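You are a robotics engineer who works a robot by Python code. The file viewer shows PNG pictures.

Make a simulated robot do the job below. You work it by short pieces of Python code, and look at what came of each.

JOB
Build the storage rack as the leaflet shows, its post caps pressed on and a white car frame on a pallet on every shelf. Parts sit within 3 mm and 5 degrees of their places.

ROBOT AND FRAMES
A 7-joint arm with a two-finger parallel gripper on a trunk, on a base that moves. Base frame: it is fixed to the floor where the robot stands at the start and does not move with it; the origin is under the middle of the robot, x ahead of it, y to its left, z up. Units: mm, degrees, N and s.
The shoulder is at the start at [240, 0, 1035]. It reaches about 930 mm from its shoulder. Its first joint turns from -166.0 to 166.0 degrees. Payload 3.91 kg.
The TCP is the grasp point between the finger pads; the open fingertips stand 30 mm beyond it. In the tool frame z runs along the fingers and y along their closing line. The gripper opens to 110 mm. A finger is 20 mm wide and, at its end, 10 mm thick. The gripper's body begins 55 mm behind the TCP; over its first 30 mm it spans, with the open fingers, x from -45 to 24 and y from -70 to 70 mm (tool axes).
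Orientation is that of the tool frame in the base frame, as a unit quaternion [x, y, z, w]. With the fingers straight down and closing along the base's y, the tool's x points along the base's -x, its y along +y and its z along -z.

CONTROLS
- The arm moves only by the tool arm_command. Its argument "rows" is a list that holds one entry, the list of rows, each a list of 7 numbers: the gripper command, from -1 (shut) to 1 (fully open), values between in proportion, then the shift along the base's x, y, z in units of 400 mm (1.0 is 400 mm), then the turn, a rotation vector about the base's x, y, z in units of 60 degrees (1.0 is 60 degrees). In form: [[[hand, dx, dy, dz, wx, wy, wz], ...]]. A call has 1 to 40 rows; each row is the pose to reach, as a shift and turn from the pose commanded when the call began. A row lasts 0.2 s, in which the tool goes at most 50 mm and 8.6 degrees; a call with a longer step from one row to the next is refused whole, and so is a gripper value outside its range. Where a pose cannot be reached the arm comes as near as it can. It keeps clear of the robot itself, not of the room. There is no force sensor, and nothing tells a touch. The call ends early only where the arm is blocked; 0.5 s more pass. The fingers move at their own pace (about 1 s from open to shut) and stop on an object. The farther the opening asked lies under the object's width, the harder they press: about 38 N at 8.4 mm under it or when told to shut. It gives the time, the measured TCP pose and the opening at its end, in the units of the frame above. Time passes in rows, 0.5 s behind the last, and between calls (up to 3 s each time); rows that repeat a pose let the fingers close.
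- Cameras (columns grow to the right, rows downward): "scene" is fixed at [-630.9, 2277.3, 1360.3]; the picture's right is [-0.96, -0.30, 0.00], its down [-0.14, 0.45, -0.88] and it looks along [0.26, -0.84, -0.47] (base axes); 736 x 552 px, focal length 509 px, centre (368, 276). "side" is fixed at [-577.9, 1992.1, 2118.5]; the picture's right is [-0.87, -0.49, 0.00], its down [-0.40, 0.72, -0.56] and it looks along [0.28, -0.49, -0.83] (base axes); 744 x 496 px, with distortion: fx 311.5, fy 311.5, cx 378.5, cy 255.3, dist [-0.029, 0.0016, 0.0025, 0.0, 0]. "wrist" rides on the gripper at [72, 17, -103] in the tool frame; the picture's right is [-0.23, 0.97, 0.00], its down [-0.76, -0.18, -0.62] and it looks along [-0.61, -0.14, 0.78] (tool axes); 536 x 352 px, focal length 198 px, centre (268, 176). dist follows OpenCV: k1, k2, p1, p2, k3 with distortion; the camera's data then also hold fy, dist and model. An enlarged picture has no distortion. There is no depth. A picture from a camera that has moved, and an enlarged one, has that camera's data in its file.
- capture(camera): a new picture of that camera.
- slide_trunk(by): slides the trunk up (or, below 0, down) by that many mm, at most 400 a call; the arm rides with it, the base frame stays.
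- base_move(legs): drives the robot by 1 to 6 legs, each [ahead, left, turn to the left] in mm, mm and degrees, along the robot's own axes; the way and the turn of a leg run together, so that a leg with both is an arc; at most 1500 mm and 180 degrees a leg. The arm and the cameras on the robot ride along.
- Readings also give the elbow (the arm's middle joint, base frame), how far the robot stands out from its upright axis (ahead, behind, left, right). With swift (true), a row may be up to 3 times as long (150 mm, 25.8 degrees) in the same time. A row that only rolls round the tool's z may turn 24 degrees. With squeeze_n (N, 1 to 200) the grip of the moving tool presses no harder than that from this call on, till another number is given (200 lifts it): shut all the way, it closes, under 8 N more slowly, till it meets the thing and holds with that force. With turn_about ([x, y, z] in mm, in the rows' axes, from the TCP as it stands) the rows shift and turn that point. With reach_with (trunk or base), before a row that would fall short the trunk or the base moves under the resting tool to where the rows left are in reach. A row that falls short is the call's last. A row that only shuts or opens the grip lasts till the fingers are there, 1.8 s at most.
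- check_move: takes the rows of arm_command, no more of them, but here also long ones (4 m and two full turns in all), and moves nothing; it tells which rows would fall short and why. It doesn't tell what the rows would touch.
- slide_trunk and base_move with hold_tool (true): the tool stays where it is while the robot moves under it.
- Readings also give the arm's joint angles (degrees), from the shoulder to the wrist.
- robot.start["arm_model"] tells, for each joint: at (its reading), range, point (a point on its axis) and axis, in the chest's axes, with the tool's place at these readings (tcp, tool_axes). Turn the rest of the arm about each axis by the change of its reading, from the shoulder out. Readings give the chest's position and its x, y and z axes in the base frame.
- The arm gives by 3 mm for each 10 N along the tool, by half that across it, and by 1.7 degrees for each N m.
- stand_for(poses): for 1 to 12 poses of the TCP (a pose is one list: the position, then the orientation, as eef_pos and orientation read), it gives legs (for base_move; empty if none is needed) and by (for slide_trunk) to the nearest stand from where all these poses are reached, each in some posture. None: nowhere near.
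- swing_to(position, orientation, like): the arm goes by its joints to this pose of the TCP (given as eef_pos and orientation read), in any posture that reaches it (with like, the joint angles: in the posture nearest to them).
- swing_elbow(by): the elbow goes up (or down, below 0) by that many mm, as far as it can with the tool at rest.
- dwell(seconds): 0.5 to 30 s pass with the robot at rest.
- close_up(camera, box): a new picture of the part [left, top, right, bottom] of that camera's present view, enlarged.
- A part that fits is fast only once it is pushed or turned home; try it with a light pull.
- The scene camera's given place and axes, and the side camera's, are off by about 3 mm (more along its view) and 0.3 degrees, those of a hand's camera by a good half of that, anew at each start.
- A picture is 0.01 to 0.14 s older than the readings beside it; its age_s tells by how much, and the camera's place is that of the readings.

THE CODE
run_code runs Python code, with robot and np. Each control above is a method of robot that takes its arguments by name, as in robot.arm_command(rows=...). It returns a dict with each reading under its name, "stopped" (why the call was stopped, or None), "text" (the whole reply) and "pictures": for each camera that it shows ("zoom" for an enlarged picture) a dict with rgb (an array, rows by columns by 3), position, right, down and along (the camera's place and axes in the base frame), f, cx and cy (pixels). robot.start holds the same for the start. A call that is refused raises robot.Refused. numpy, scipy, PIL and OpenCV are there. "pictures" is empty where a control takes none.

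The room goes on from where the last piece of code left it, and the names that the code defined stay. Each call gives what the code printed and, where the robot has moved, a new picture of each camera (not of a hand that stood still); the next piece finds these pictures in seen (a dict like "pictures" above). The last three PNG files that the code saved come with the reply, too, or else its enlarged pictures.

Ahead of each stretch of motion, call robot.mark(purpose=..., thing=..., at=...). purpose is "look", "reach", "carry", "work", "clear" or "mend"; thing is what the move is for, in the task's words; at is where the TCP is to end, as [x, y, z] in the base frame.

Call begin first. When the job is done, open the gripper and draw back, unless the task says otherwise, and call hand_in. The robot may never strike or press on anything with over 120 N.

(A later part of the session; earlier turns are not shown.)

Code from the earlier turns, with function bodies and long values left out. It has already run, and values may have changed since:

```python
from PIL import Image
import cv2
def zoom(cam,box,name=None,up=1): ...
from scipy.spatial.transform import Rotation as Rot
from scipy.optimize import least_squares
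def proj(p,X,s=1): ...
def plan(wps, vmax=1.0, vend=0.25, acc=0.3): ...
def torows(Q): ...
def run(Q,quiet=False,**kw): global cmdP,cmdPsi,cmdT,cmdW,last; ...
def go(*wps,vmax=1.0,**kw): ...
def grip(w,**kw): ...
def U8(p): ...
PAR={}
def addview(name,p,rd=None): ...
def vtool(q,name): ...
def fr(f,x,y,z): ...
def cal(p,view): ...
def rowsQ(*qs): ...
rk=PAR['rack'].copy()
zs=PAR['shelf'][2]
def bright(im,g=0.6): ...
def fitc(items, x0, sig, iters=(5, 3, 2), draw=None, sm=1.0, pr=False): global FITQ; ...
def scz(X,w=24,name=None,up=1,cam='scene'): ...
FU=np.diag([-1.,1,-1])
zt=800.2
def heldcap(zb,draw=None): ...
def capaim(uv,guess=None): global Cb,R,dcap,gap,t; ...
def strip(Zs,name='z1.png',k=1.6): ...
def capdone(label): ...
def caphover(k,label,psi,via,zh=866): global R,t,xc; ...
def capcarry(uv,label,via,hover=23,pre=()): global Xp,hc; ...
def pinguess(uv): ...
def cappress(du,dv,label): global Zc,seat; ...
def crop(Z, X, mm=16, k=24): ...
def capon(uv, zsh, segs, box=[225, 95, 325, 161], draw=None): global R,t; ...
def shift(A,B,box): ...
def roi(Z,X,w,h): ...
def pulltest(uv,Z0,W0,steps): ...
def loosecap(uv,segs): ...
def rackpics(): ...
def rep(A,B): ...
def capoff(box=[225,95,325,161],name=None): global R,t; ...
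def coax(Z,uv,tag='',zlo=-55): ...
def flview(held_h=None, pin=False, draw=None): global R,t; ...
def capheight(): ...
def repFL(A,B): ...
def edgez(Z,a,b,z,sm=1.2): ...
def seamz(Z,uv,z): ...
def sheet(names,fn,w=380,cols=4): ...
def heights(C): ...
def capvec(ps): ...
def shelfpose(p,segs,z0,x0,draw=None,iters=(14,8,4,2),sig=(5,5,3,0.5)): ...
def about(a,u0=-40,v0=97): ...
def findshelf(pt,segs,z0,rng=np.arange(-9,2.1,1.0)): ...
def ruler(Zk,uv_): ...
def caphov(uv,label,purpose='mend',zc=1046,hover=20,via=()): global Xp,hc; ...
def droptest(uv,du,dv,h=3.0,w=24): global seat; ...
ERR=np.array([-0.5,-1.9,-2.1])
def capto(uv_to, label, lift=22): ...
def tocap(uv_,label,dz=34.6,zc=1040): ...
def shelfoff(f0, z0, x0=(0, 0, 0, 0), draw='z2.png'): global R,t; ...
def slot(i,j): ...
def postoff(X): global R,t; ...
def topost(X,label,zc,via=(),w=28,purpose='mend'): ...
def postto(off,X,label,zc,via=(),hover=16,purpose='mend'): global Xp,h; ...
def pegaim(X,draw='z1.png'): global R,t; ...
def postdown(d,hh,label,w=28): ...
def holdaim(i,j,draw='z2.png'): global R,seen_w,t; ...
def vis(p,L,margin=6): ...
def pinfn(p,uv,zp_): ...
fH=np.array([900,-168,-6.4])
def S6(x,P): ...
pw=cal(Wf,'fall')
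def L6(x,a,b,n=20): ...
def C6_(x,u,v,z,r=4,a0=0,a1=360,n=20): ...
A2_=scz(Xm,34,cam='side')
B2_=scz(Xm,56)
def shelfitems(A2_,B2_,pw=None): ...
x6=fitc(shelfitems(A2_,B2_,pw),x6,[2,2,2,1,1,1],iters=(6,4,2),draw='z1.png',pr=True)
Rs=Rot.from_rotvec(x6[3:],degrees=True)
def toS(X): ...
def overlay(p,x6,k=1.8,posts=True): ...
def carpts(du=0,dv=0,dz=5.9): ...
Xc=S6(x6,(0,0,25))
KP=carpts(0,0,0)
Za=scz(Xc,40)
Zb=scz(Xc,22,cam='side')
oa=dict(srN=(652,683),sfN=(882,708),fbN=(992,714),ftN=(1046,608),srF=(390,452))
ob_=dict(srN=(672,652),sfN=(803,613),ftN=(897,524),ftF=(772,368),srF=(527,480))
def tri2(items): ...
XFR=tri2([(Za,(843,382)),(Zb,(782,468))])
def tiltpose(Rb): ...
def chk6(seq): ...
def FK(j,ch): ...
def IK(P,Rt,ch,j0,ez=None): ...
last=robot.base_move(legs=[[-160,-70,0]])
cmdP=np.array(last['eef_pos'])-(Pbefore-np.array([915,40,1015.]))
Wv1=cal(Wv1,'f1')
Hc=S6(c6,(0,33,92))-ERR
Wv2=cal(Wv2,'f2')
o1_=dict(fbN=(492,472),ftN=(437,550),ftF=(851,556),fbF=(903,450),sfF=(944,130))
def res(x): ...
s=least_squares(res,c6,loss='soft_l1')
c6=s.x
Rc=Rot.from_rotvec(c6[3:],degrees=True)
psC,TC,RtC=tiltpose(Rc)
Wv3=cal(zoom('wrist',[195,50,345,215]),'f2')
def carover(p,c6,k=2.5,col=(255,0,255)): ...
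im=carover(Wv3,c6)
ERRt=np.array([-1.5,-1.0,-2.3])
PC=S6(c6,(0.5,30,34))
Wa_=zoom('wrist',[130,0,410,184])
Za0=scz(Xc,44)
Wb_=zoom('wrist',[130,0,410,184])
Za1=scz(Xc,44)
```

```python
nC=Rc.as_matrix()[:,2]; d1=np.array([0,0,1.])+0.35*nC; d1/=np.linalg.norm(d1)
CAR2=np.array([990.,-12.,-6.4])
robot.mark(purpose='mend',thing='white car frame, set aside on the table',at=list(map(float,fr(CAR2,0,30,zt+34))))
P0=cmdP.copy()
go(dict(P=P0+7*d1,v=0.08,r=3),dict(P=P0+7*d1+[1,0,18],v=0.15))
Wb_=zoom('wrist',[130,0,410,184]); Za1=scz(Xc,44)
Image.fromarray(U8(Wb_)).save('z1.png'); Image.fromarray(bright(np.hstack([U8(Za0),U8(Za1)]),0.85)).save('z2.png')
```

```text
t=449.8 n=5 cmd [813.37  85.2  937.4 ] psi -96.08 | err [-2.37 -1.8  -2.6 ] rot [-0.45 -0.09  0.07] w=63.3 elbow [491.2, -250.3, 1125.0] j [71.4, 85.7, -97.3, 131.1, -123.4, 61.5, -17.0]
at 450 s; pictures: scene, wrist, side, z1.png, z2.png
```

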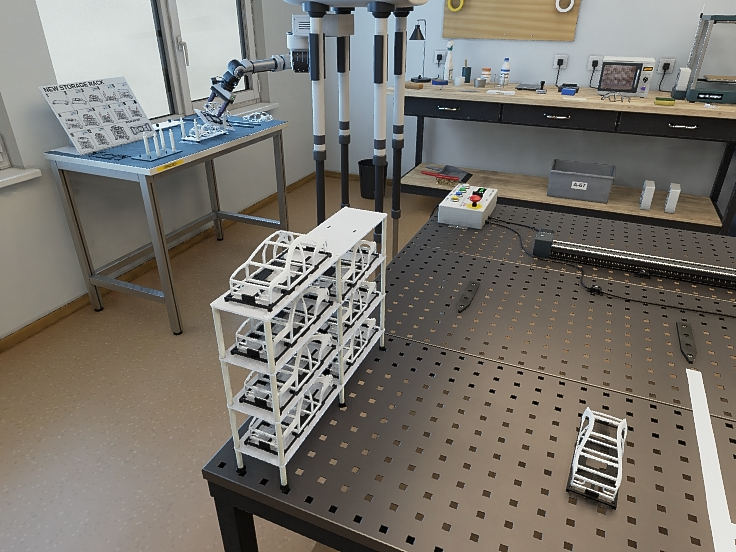

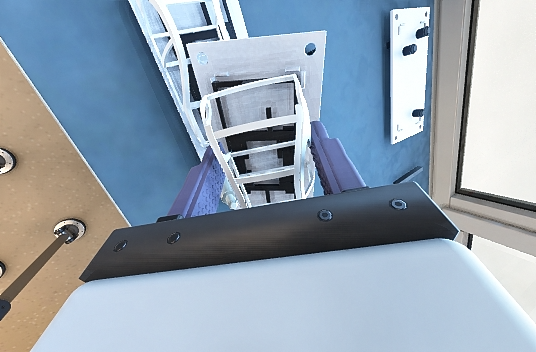

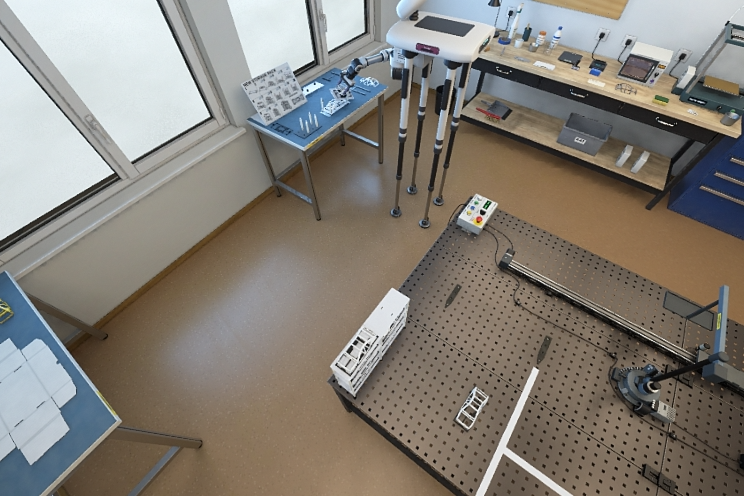

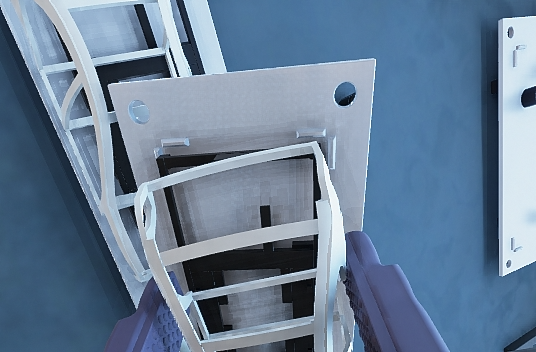

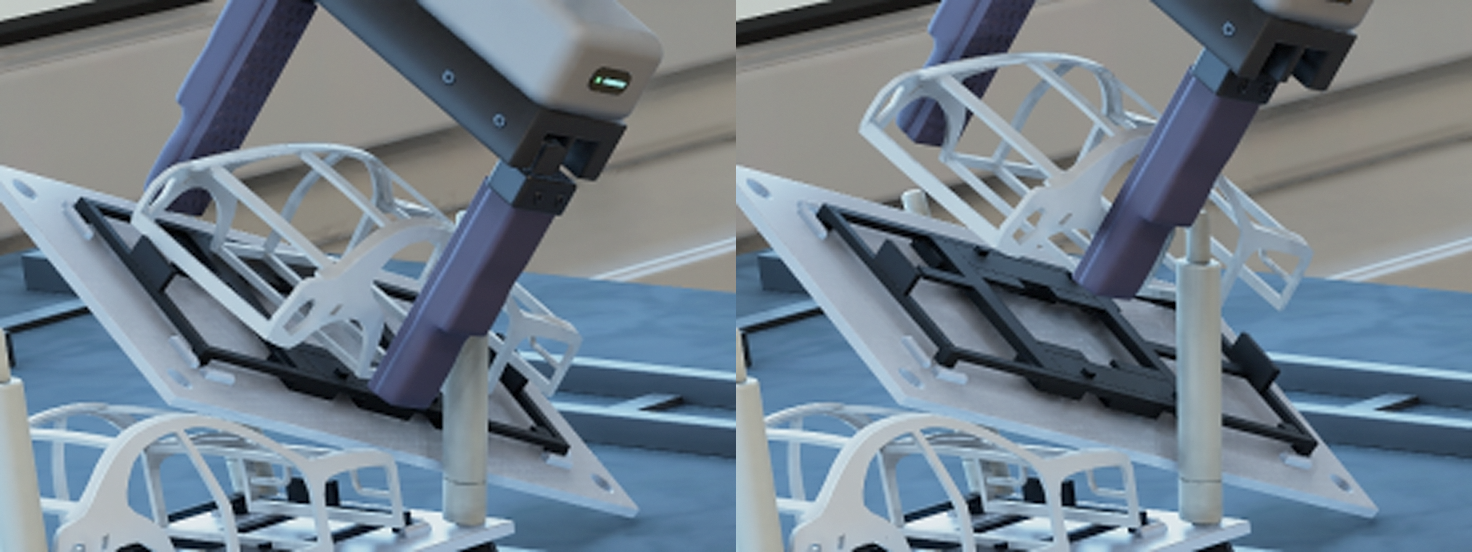

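```python
Pt=fr(CAR2,0,30,zt+34)-ERR
go(dict(P=cmdP+[3,0,50],v=0.5,r=20),dict(P=np.array([930,40,985.]),psi=-96.4,t=np.zeros(3),v=0.7,r=30),dict(P=np.r_[Pt[:2],930],v=0.7,r=25),dict(P=Pt+[0,0,15],v=0.6,r=3),dict(P=Pt+[0,0,6],v=0.15))
Wq=zoom('wrist',[160,40,370,220]); addview('tmp',Wq,last); t,R=vtool(PAR,'tmp'); Wq=cal(Wq,'tmp')
ch6=np.r_[t+R@FU@np.array([30,0,-34.]),0,0,-6.4]
Image.fromarray(carover(Wq,ch6,2.2)).save('z1.png')
Zq=scz(fr(CAR2,0,0,zt+20),22,cam='side'); Zq2=scz(fr(CAR2,0,0,zt+20),36)
Image.fromarray(np.hstack([carover(Zq,ch6,1.5)[:744],carover(Zq2,ch6,1.5)[:744]])).save('z2.png')
```

```text
t=453.3 n=15 cmd [993.84  19.71 842.3 ] psi -96.40 | err [-0.14 -3.01 -2.6 ] rot [-0.25 -0.07  0.32] w=63.3 elbow [655.5, -97.4, 1116.3] j [34.6, 84.9, -100.5, 59.1, -89.3, 78.3, -59.2]
at 453 s; pictures: scene, wrist, side, z1.png
```

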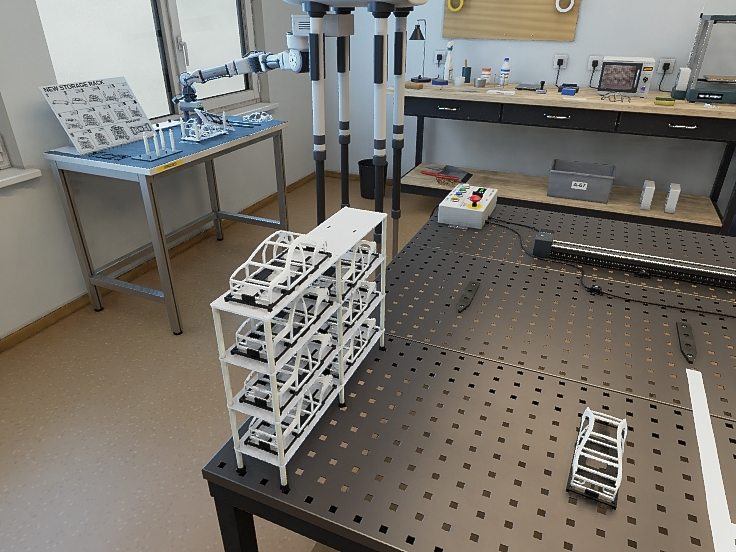

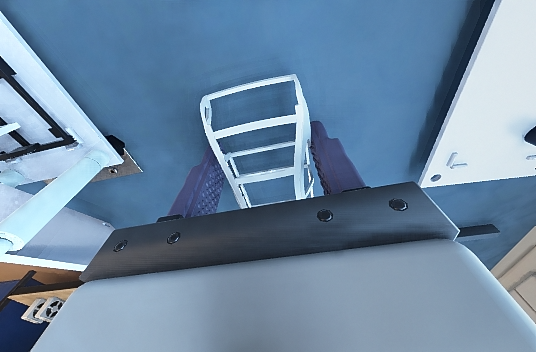

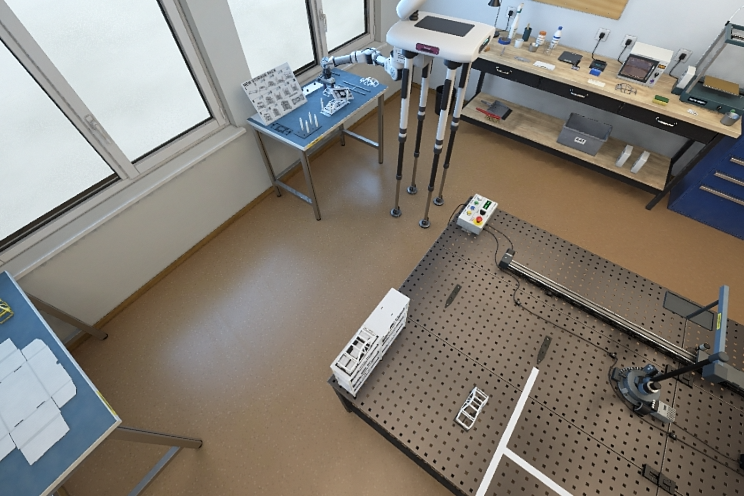

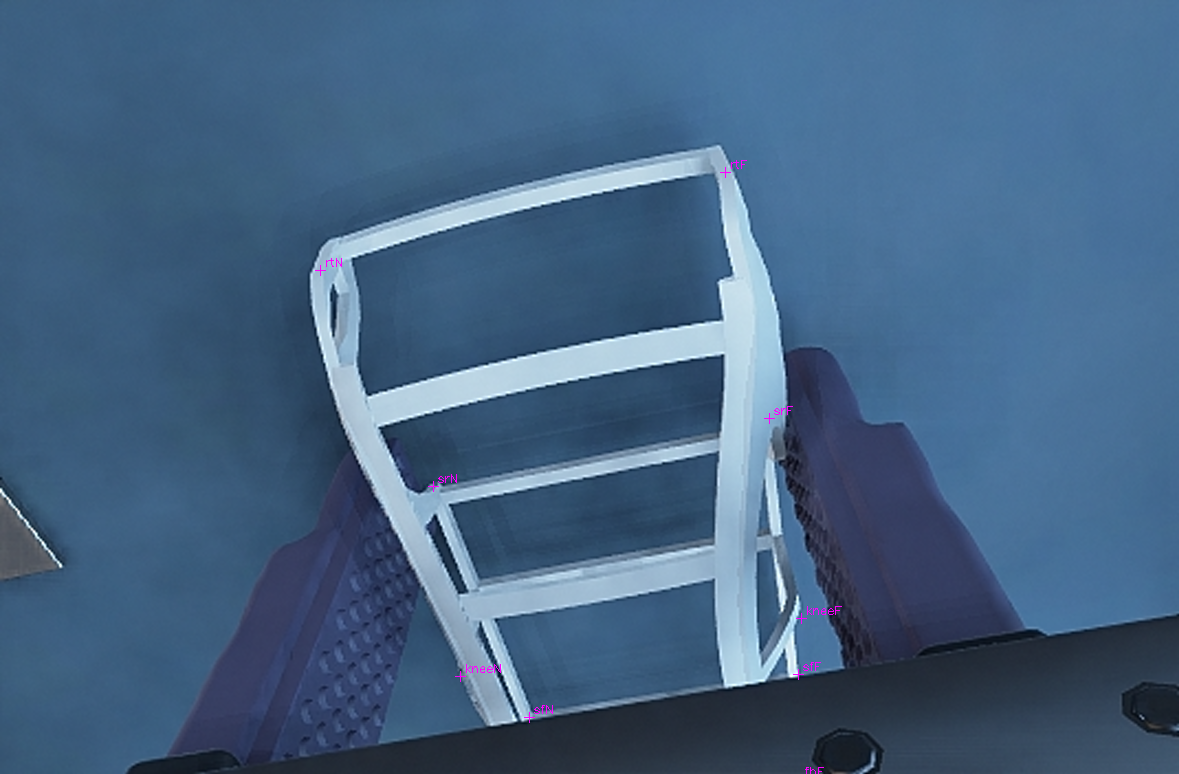

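```python
CAR2=np.array([993.5,20.,-6.4]); Pt=fr(CAR2,0,30,zt+34)-np.array([-0.2,-2.0,-2.4])
robot.mark(purpose='mend',thing='white car frame, set aside on the table',at=list(map(float,fr(CAR2,0,30,zt+34))))
go(dict(P=Pt+[0,0,6],v=0.4,r=4),dict(P=Pt,v=0.1))
robot.mark(purpose='clear',thing='white car frame',at=[float(Pt[0]),float(Pt[1]),960.0]); grip(84)
Wq=zoom('wrist',[160,40,370,220]); addview('c2',Wq,last); Wc2=cal(Wq,'c2')
Image.fromarray(carover(Wc2,np.r_[CAR2[:2],zt,0,0,CAR2[2]],2.2)).save('z1.png')
# refine the shelf's pose with the close views
its=[(Wv1,lambda x:[L6(x,(-46,-107.1,0),(46,-107.1,0)),L6(x,(50,-102,-4),(50,-35,-4)),L6(x,(-50,-104,0),(-50,-85,0))]),
     (Wv2,lambda x:[L6(x,(46,107.1,0),(-10,107.1,0)),L6(x,(50,102,0),(50,25,0)),L6(x,(-50,104,0),(-50,78,0))])]+shelfitems(A2_,B2_,pw)
x6n=fitc(its,x6,[2,2,2,1,1,1],iters=(6,4,2),pr=True); print(x6n-x6)
```

```text
t=454.3 n=3 cmd [997.04  51.81 836.6 ] psi -96.40 | err [ 0.06 -0.91 -2.  ] rot [-0.26 -0.23  0.24] w=63.3 elbow [665.1, -76.5, 1113.1] j [31.2, 84.4, -100.6, 58.1, -89.5, 78.0, -56.8] 
t=455.0 n=1 cmd [997.04  51.81 836.6 ] psi -96.40 | err [ 0.06 -0.81 -2.  ] rot [-0.26 -0.23  0.24] w=83.3 elbow [665.1, -76.5, 1113.1] j [31.2, 84.4, -100.6, 58.0, -89.5, 78.0, -56.8] 
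[838.27  58.84 867.28  16.21 -38.78 -13.63] (299, 0.54, 0.82, array([0.05, 0.06, 0.06, 0.05, 0.12, 0.03]))
[ 0.09 -0.26  0.15 -0.09 -0.39 -0.13]
at 455 s; pictures: scene, wrist, side, z1.png
```

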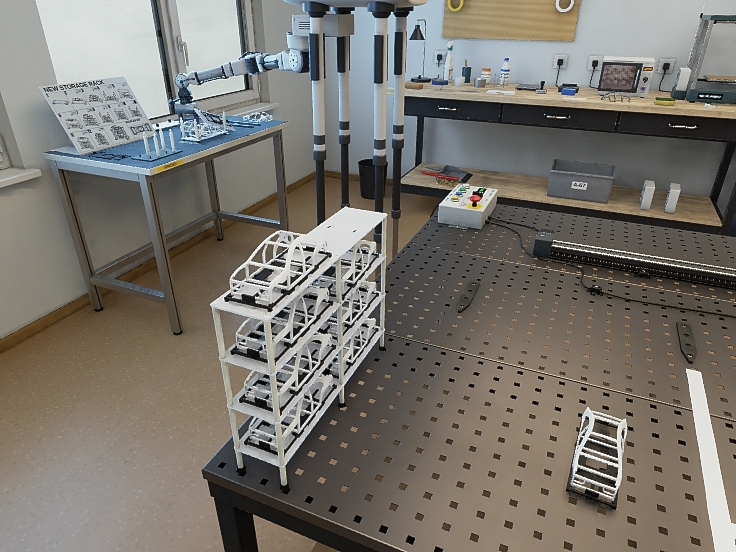

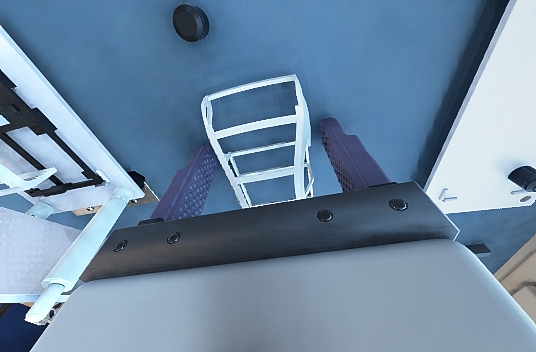

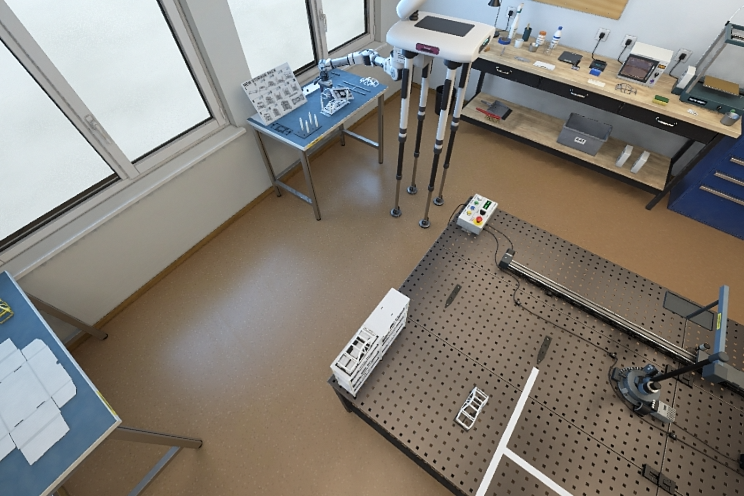

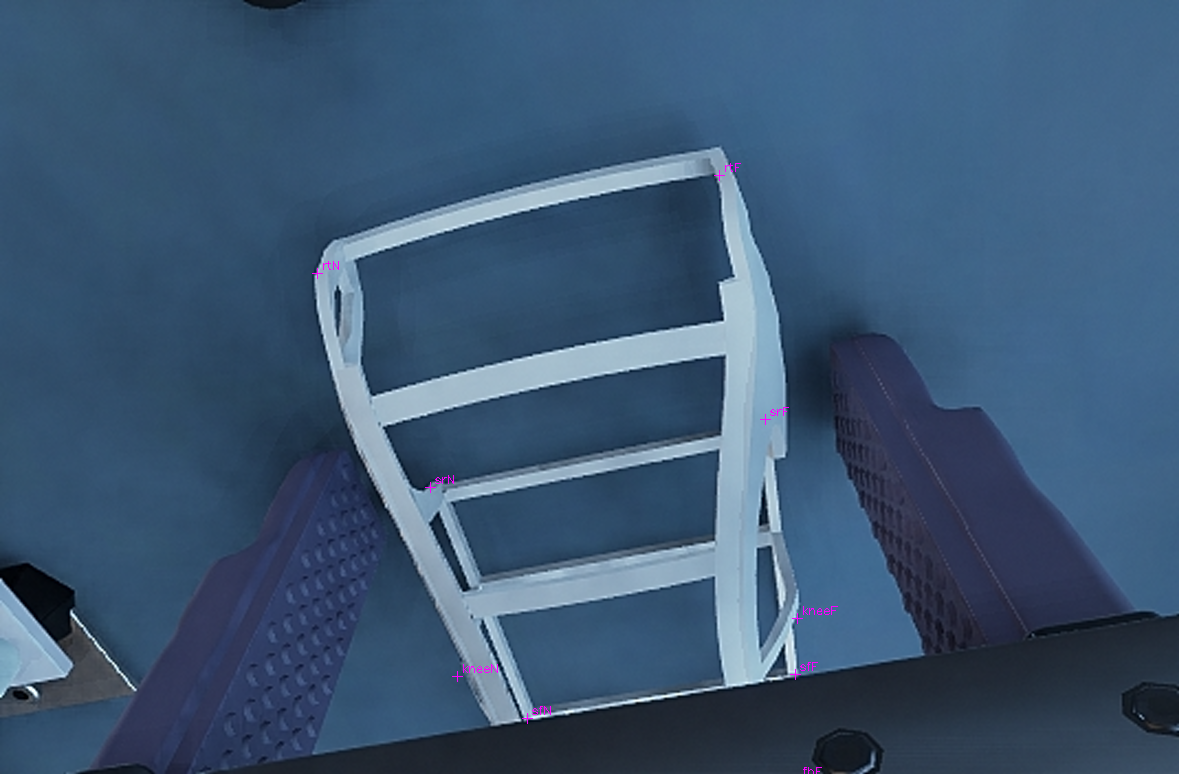

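```python
x6=x6n; Rs=Rot.from_rotvec(x6[3:],degrees=True); psS,TS,RtS=tiltpose(Rs); VG=-44
PS=S6(x6,(0,VG,21))
robot.mark(purpose='mend',thing='fallen middle shelf',at=list(map(float,PS)))
go(dict(P=cmdP+[0,0,60],v=0.6,r=10),dict(P=np.array([990,35,985.]),w=100,r=40),dict(P=np.array([850,-20,995.]),psi=-101,t=TS*0.55,w=110,r=40),dict(P=S6(x6,(0,VG,105))-ERRt,psi=psS,t=TS,r=20,v=0.7),dict(P=S6(x6,(0,VG,56))-ERRt,r=2,v=0.4),dict(P=S6(x6,(0,VG,50))-ERRt,v=0.12))
Wq=zoom('wrist',[110,0,420,204]); addview('f3',Wq,last); Wv4=cal(Wq,'f3'); t,R=vtool(PAR,'f3')
im=overlay(Wv4,x6,2.4,posts=False)
for sg in(-1,1):
    for uu in(54,64):
        for u,v in proj(Wv4,L6(x6,(uu*sg,VG-10,-9),(uu*sg,VG+10,-9),8),2.4): cv2.circle(im,(int(u),int(v)),2,(0,255,0),-1)
Image.fromarray(im).save('z1.png'); print(toS(t),(Rot.from_matrix(R)*RtS.inv()).as_rotvec(degrees=True))
Image.fromarray(bright(U8(scz(Xc+[0,-20,-10],44)),0.85)).save('z2.png')
```

```text
t=458.2 n=14 cmd [802.13   9.74 892.16] psi -104.27 | err [-0.83 -0.94 -3.86] rot [-0.4   0.01  0.12] w=108.6 elbow [397.7, -266.4, 1064.9] j [86.4, 76.6, -104.2, 131.3, -134.7, 53.9, -20.7] 
[ -0.36 -44.26  48.68] [-0.33 -0.01  0.13]
at 458 s; pictures: scene, wrist, side, z1.png, z2.png
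```

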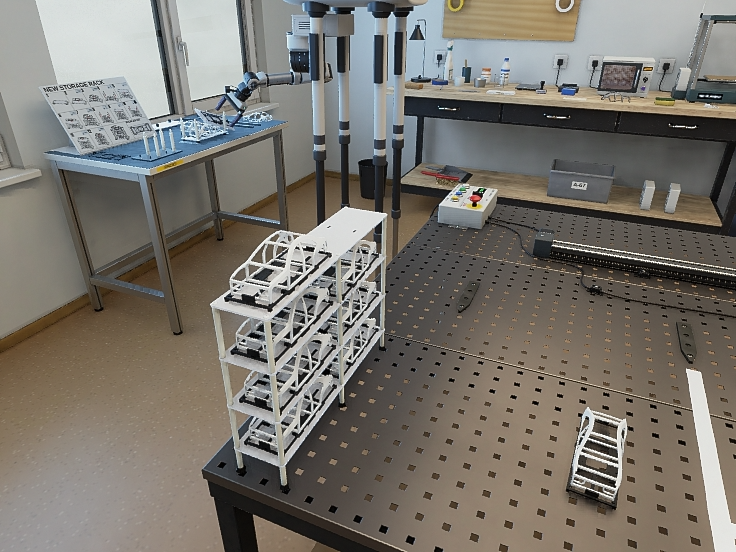

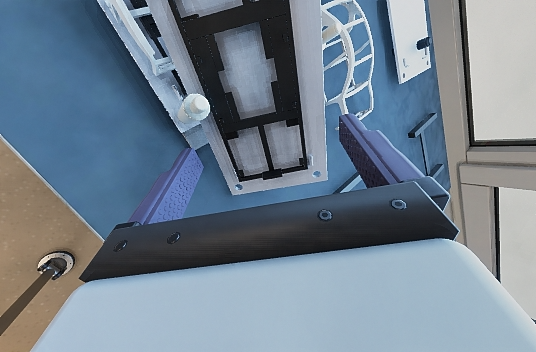

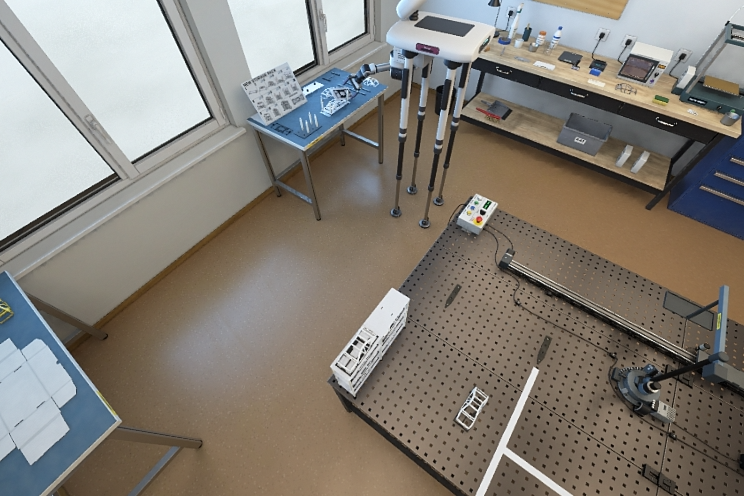

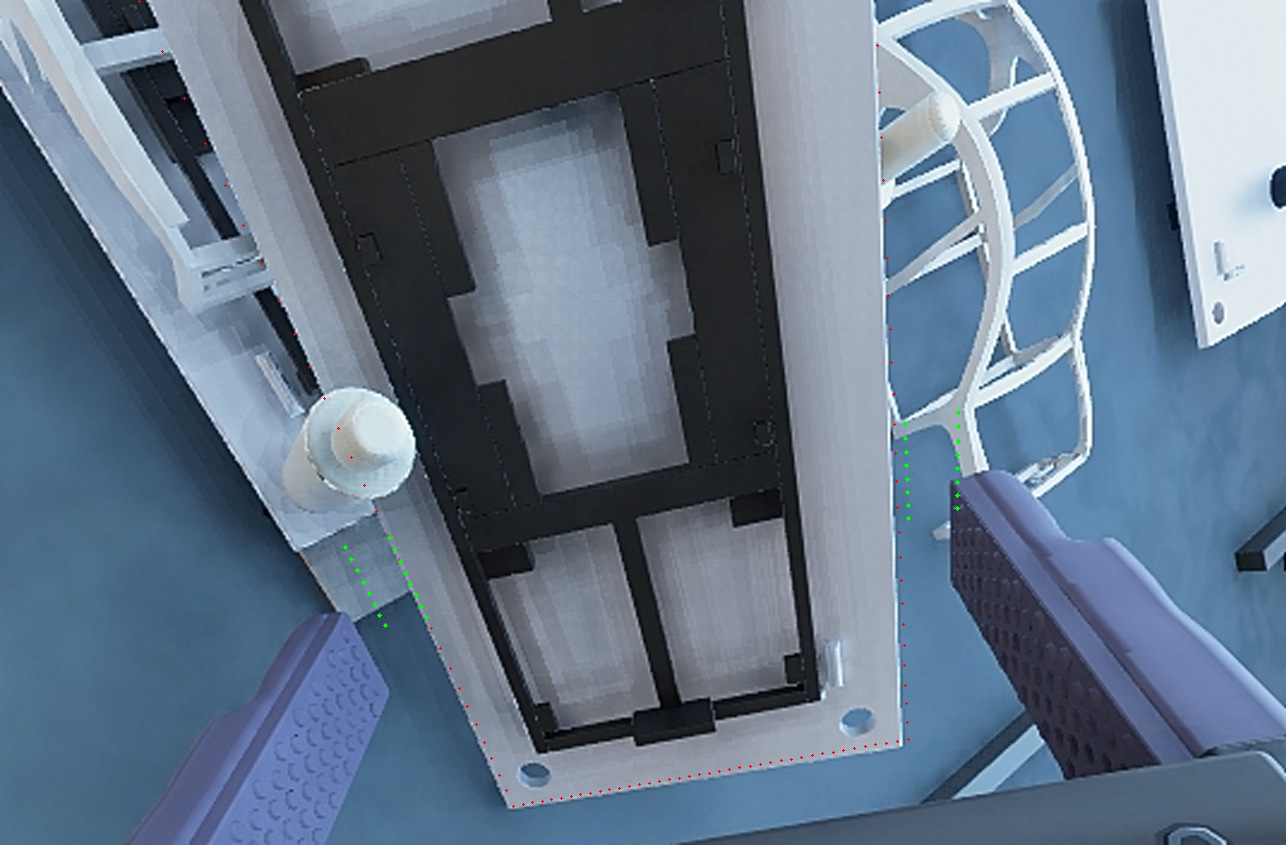

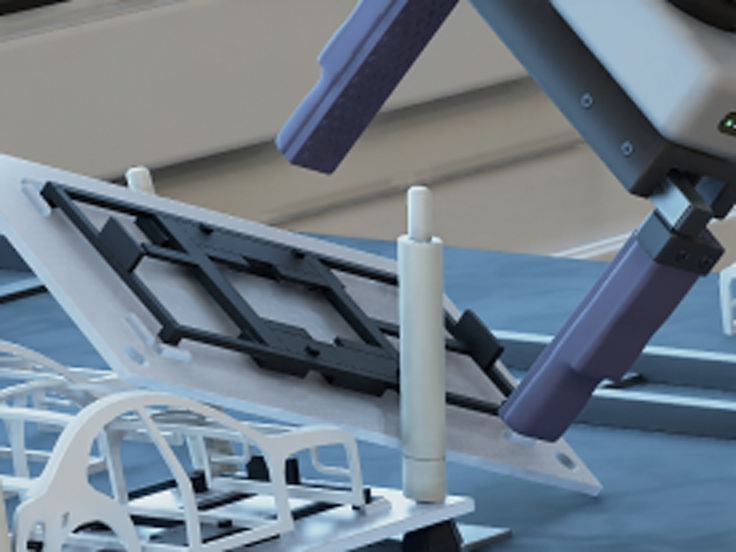

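```python
x6n=fitc([(Wv4,lambda x:[L6(x,(-46,-107.1,0),(46,-107.1,0)),L6(x,(50,-102,0),(50,-45,0)),L6(x,(50,-30,0),(50,-5,0)),L6(x,(50,15,0),(50,28,0)),L6(x,(-50,-104,0),(-50,-45,0)),L6(x,(-50,-5,0),(-50,30,0))])],x6,[1,1,1,.3,.3,.3],iters=(6,4,2),pr=True); print(x6n-x6)
rel=Rot.from_rotvec(x6n[3:],degrees=True).inv().apply(t-x6n[:3]); print(rel)
d=Rs.apply(np.array([0,VG,20.8])-rel); P0=cmdP+d
go(dict(P=P0+Rs.apply([0,0,16]),v=0.2,r=2),dict(P=P0,v=0.1))
Wa_=zoom('wrist',[110,0,420,204]); addview('tmp',Wa_,last); t,R=vtool(PAR,'tmp'); print(toS(t)); Za0=scz(Xc+[0,-20,-10],44)
Image.fromarray(U8(Wa_)).save('z1.png'); Image.fromarray(bright(U8(Za0),0.85)).save('z2.png')
```

```text
[838.38  57.98 866.28  15.86 -38.73 -14.46] (117, 0.22, 0.91, array([0.17, 0.41, 0.22, 0.25, 0.26, 0.11]))
[ 0.11 -0.86 -1.   -0.35  0.04 -0.84]
[  0.48 -43.64  48.89]
t=459.7 n=5 cmd [819.81  14.59 870.86] psi -104.27 | err [-1.91 -0.79 -2.66] rot [-0.36  0.09  0.24] w=108.6 elbow [415.2, -259.7, 1048.1] j [83.5, 74.4, -105.5, 127.3, -137.1, 52.9, -20.8] 
[ -0.18 -44.44  21.9 ]
at 460 s; pictures: scene, wrist, side, z1.png, z2.png
```

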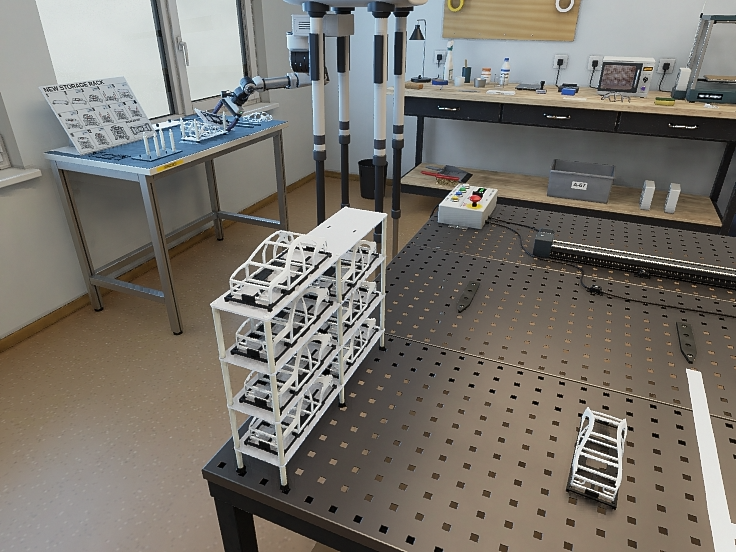

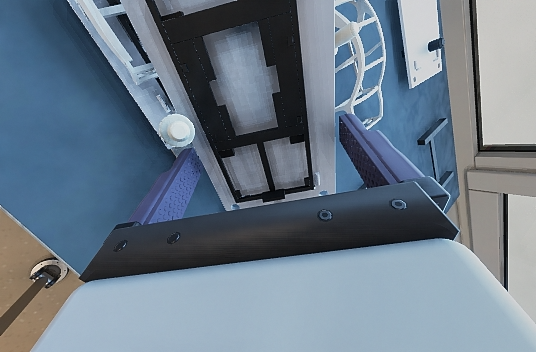

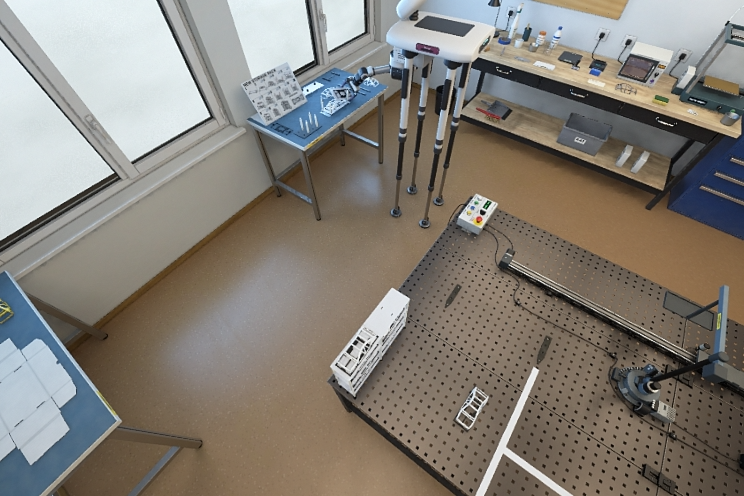

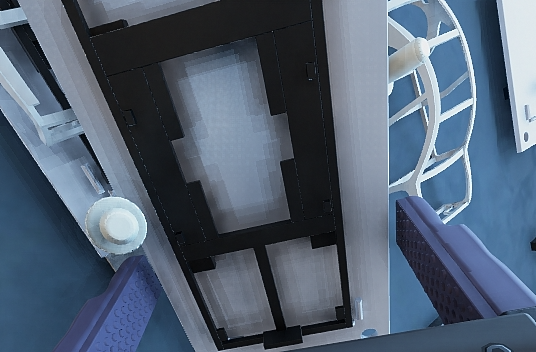

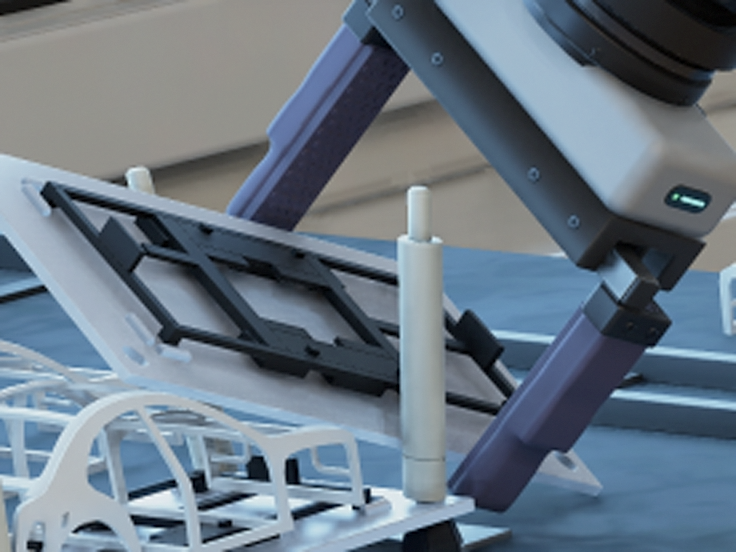

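```python
P0=cmdP+Rs.apply([0.2,0,-2.2])
run(rowsQ((P0,110),(P0,110)))
grip(0,squeeze_n=38); assert 97<last['gripper_width']<101
Wa_=zoom('wrist',[110,0,420,204]); Za0=scz(Xc+[0,-10,-10],56)
PK=fr(fH,62,-56,813.5+20.3)
robot.mark(purpose='mend',thing='fallen middle shelf, taken to its stand',at=list(map(float,PK)))
go(dict(P=P0+[1.5,-1.5,14],v=0.08))
Wb_=zoom('wrist',[110,0,420,204]); Za1=scz(Xc+[0,-10,-10],56)
Image.fromarray(np.hstack([U8(Wa_),U8(Wb_)])).save('z1.png'); Image.fromarray(bright(np.hstack([U8(Za0),U8(Za1)]),0.85)).save('z2.png')
```

```text
t=460.2 n=2 cmd [821.38  14.92 869.34] psi -104.27 | err [-0.68 -1.62 -2.34] rot [-0.36  0.09  0.24] w=108.6 elbow [415.5, -259.5, 1049.7] j [83.4, 74.3, -105.5, 126.9, -137.1, 52.7, -20.9] 
t=461.4 n=1 cmd [821.38  14.92 869.34] psi -104.27 | err [-0.88 -1.92 -2.44] rot [-0.36  0.09  0.24] w=99.2 elbow [416.6, -258.6, 1048.4] j [83.4, 74.3, -105.6, 126.9, -137.0, 52.7, -20.9] 
t=462.7 n=4 cmd [822.88  13.42 883.34] psi -104.27 | err [-0.88 -0.82 -2.54] rot [-0.4   0.01  0.12] w=99.2 elbow [420.2, -260.4, 1056.7] j [83.0, 75.5, -103.9, 127.4, -135.2, 53.5, -20.9]
at 463 s; pictures: scene, wrist, side, z1.png, z2.png
```

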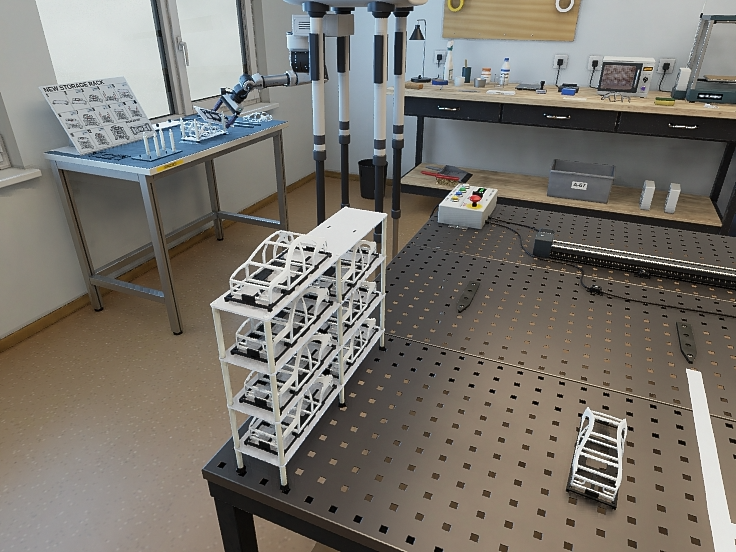

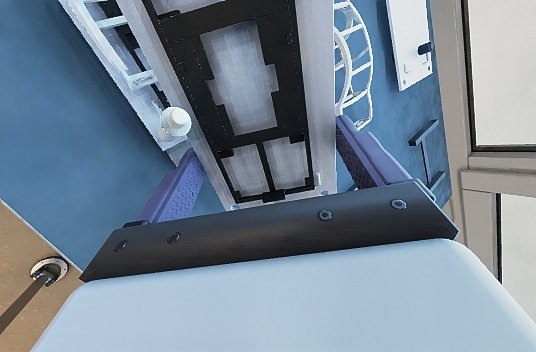

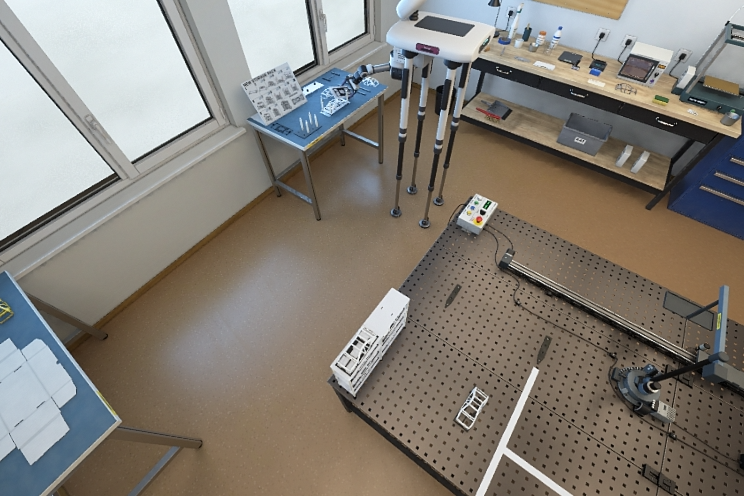

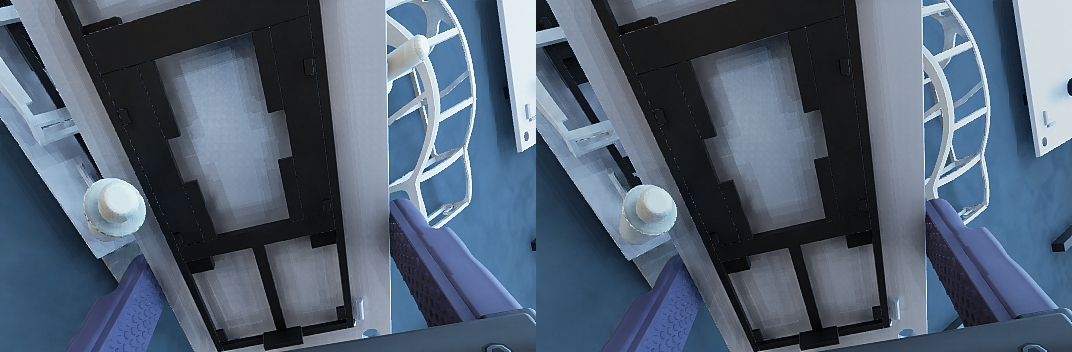

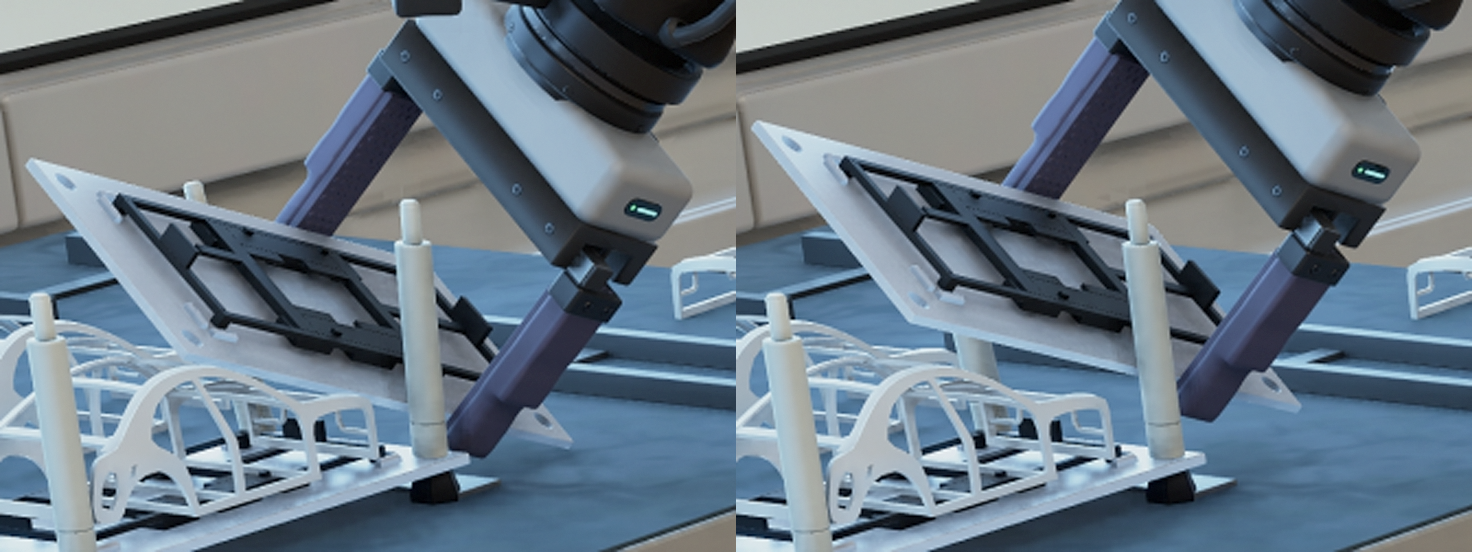

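```python
P1=cmdP+[5,-1,16]; P2=P1+[-17.5,-133.6,8]; PKc=PK-np.array([-0.3,-1.5,-2.3])
Q=plan([dict(P=P1,v=0.15,r=8),dict(P=P2,v=0.3,r=20),dict(P=np.array([900,-195,905.]),psi=-96.4,t=np.zeros(3),v=0.35,r=20),dict(P=np.r_[PKc[:2],880],v=0.35,r=15),dict(P=PKc+[0,0,8],v=0.25)],acc=0.08); print(len(Q))
print(robot.check_move(rows=[torows(Q[:40])])['text'])
n1=len(Q) if len(Q)<=40 else None
assert n1
run(Q)
Wb_=zoom('wrist',[110,0,420,204]); Image.fromarray(U8(Wb_)).save('z1.png'); Image.fromarray(U8(scz(np.array([900,-60,830.]),60,cam='side'))).save('z2.png'); Image.fromarray(bright(U8(scz(np.array([900,-60,850.]),90)),0.85)).save('z3.png')
```

```text
33
every row is in reach
t=469.6 n=33 cmd [ 955.67 -229.06  844.1 ] psi -96.40 | err [ 0.43 -1.44 -4.2 ] rot [-0.08  0.09  0.4 ] w=99.2 elbow [609.5, -163.5, 1123.7] j [47.9, 86.8, -106.0, 43.9, -80.7, 76.7, -88.7]
at 470 s; pictures: scene, wrist, side, z1.png, z2.png, z3.png
```

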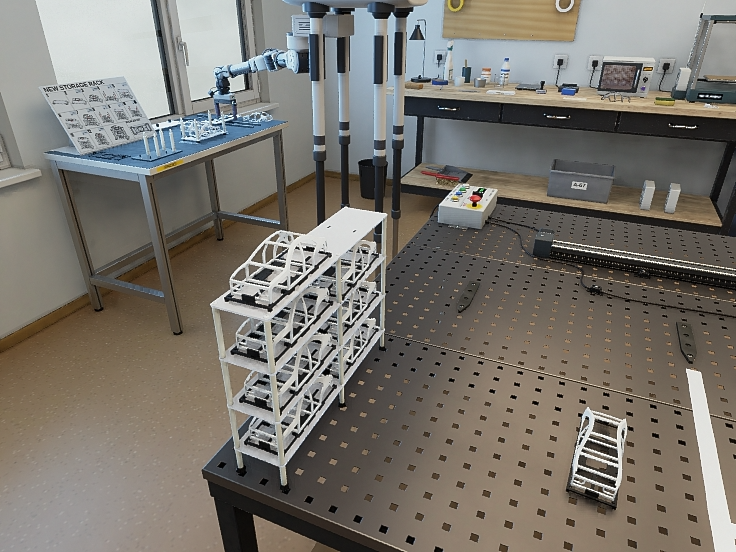

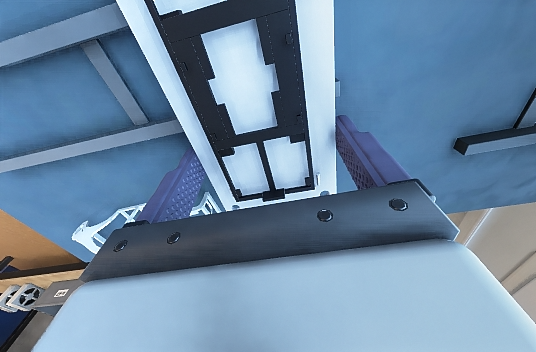

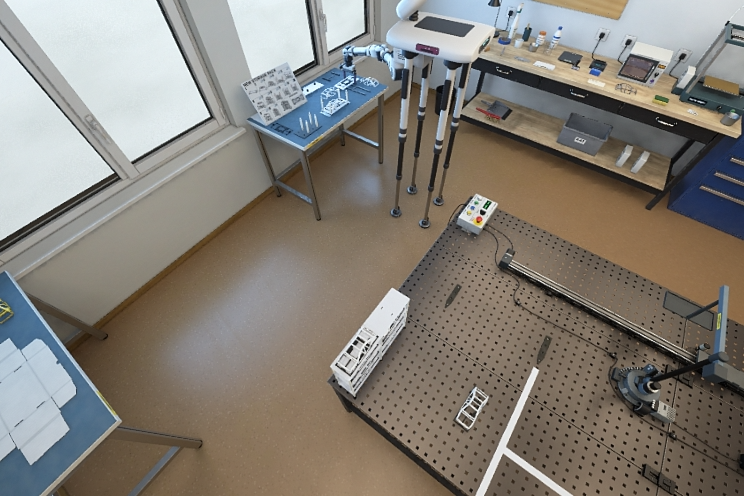

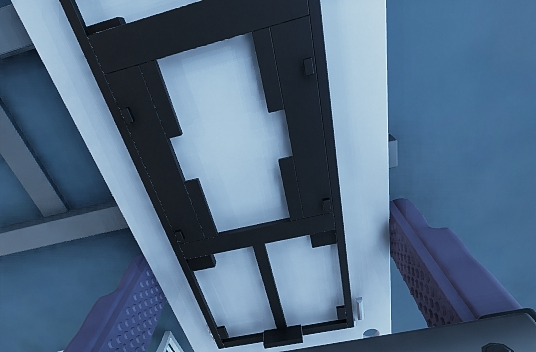

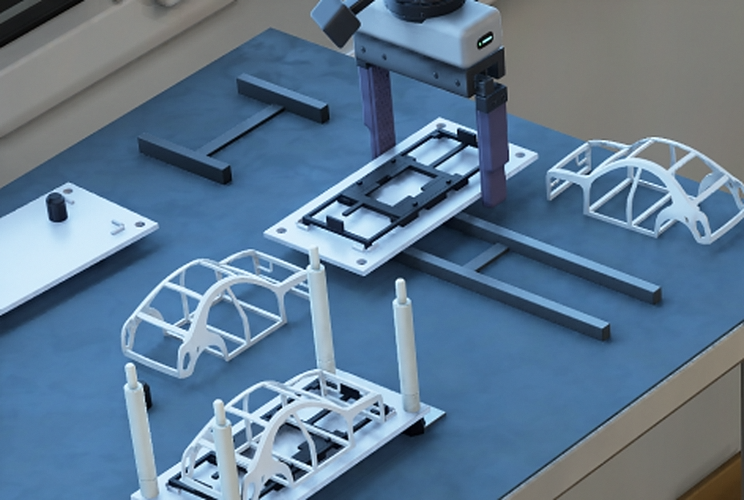

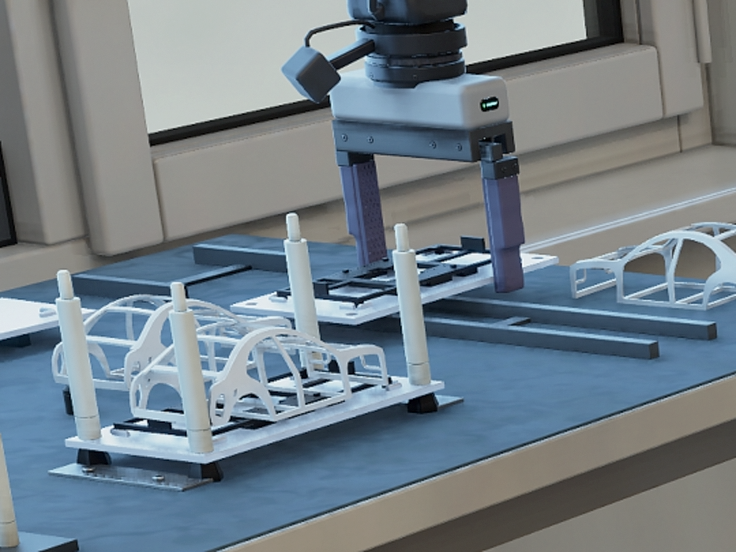

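```python
Zs0=scz(fr(fH,10,20,812),24)
go(dict(P=cmdP+[0,0,-6.8],v=0.07))
Zs1=scz(fr(fH,10,20,812),24); Wa_=zoom('wrist',[110,0,420,204])
Image.fromarray(bright(np.hstack([U8(Zs0),U8(Zs1)]),0.8)).save('z2.png'); Image.fromarray(np.hstack([U8(Wb_),U8(Wa_)])).save('z1.png')
```

```text
t=470.7 n=3 cmd [ 955.67 -229.06  837.3 ] psi -96.40 | err [ 0.63 -1.84 -1.  ] rot [-0.08  0.09  0.24] w=99.2 elbow [609.5, -162.3, 1121.6] j [47.4, 86.3, -106.1, 42.8, -80.7, 76.4, -89.1]
at 471 s; pictures: scene, wrist, side, z2.png, z1.png
```

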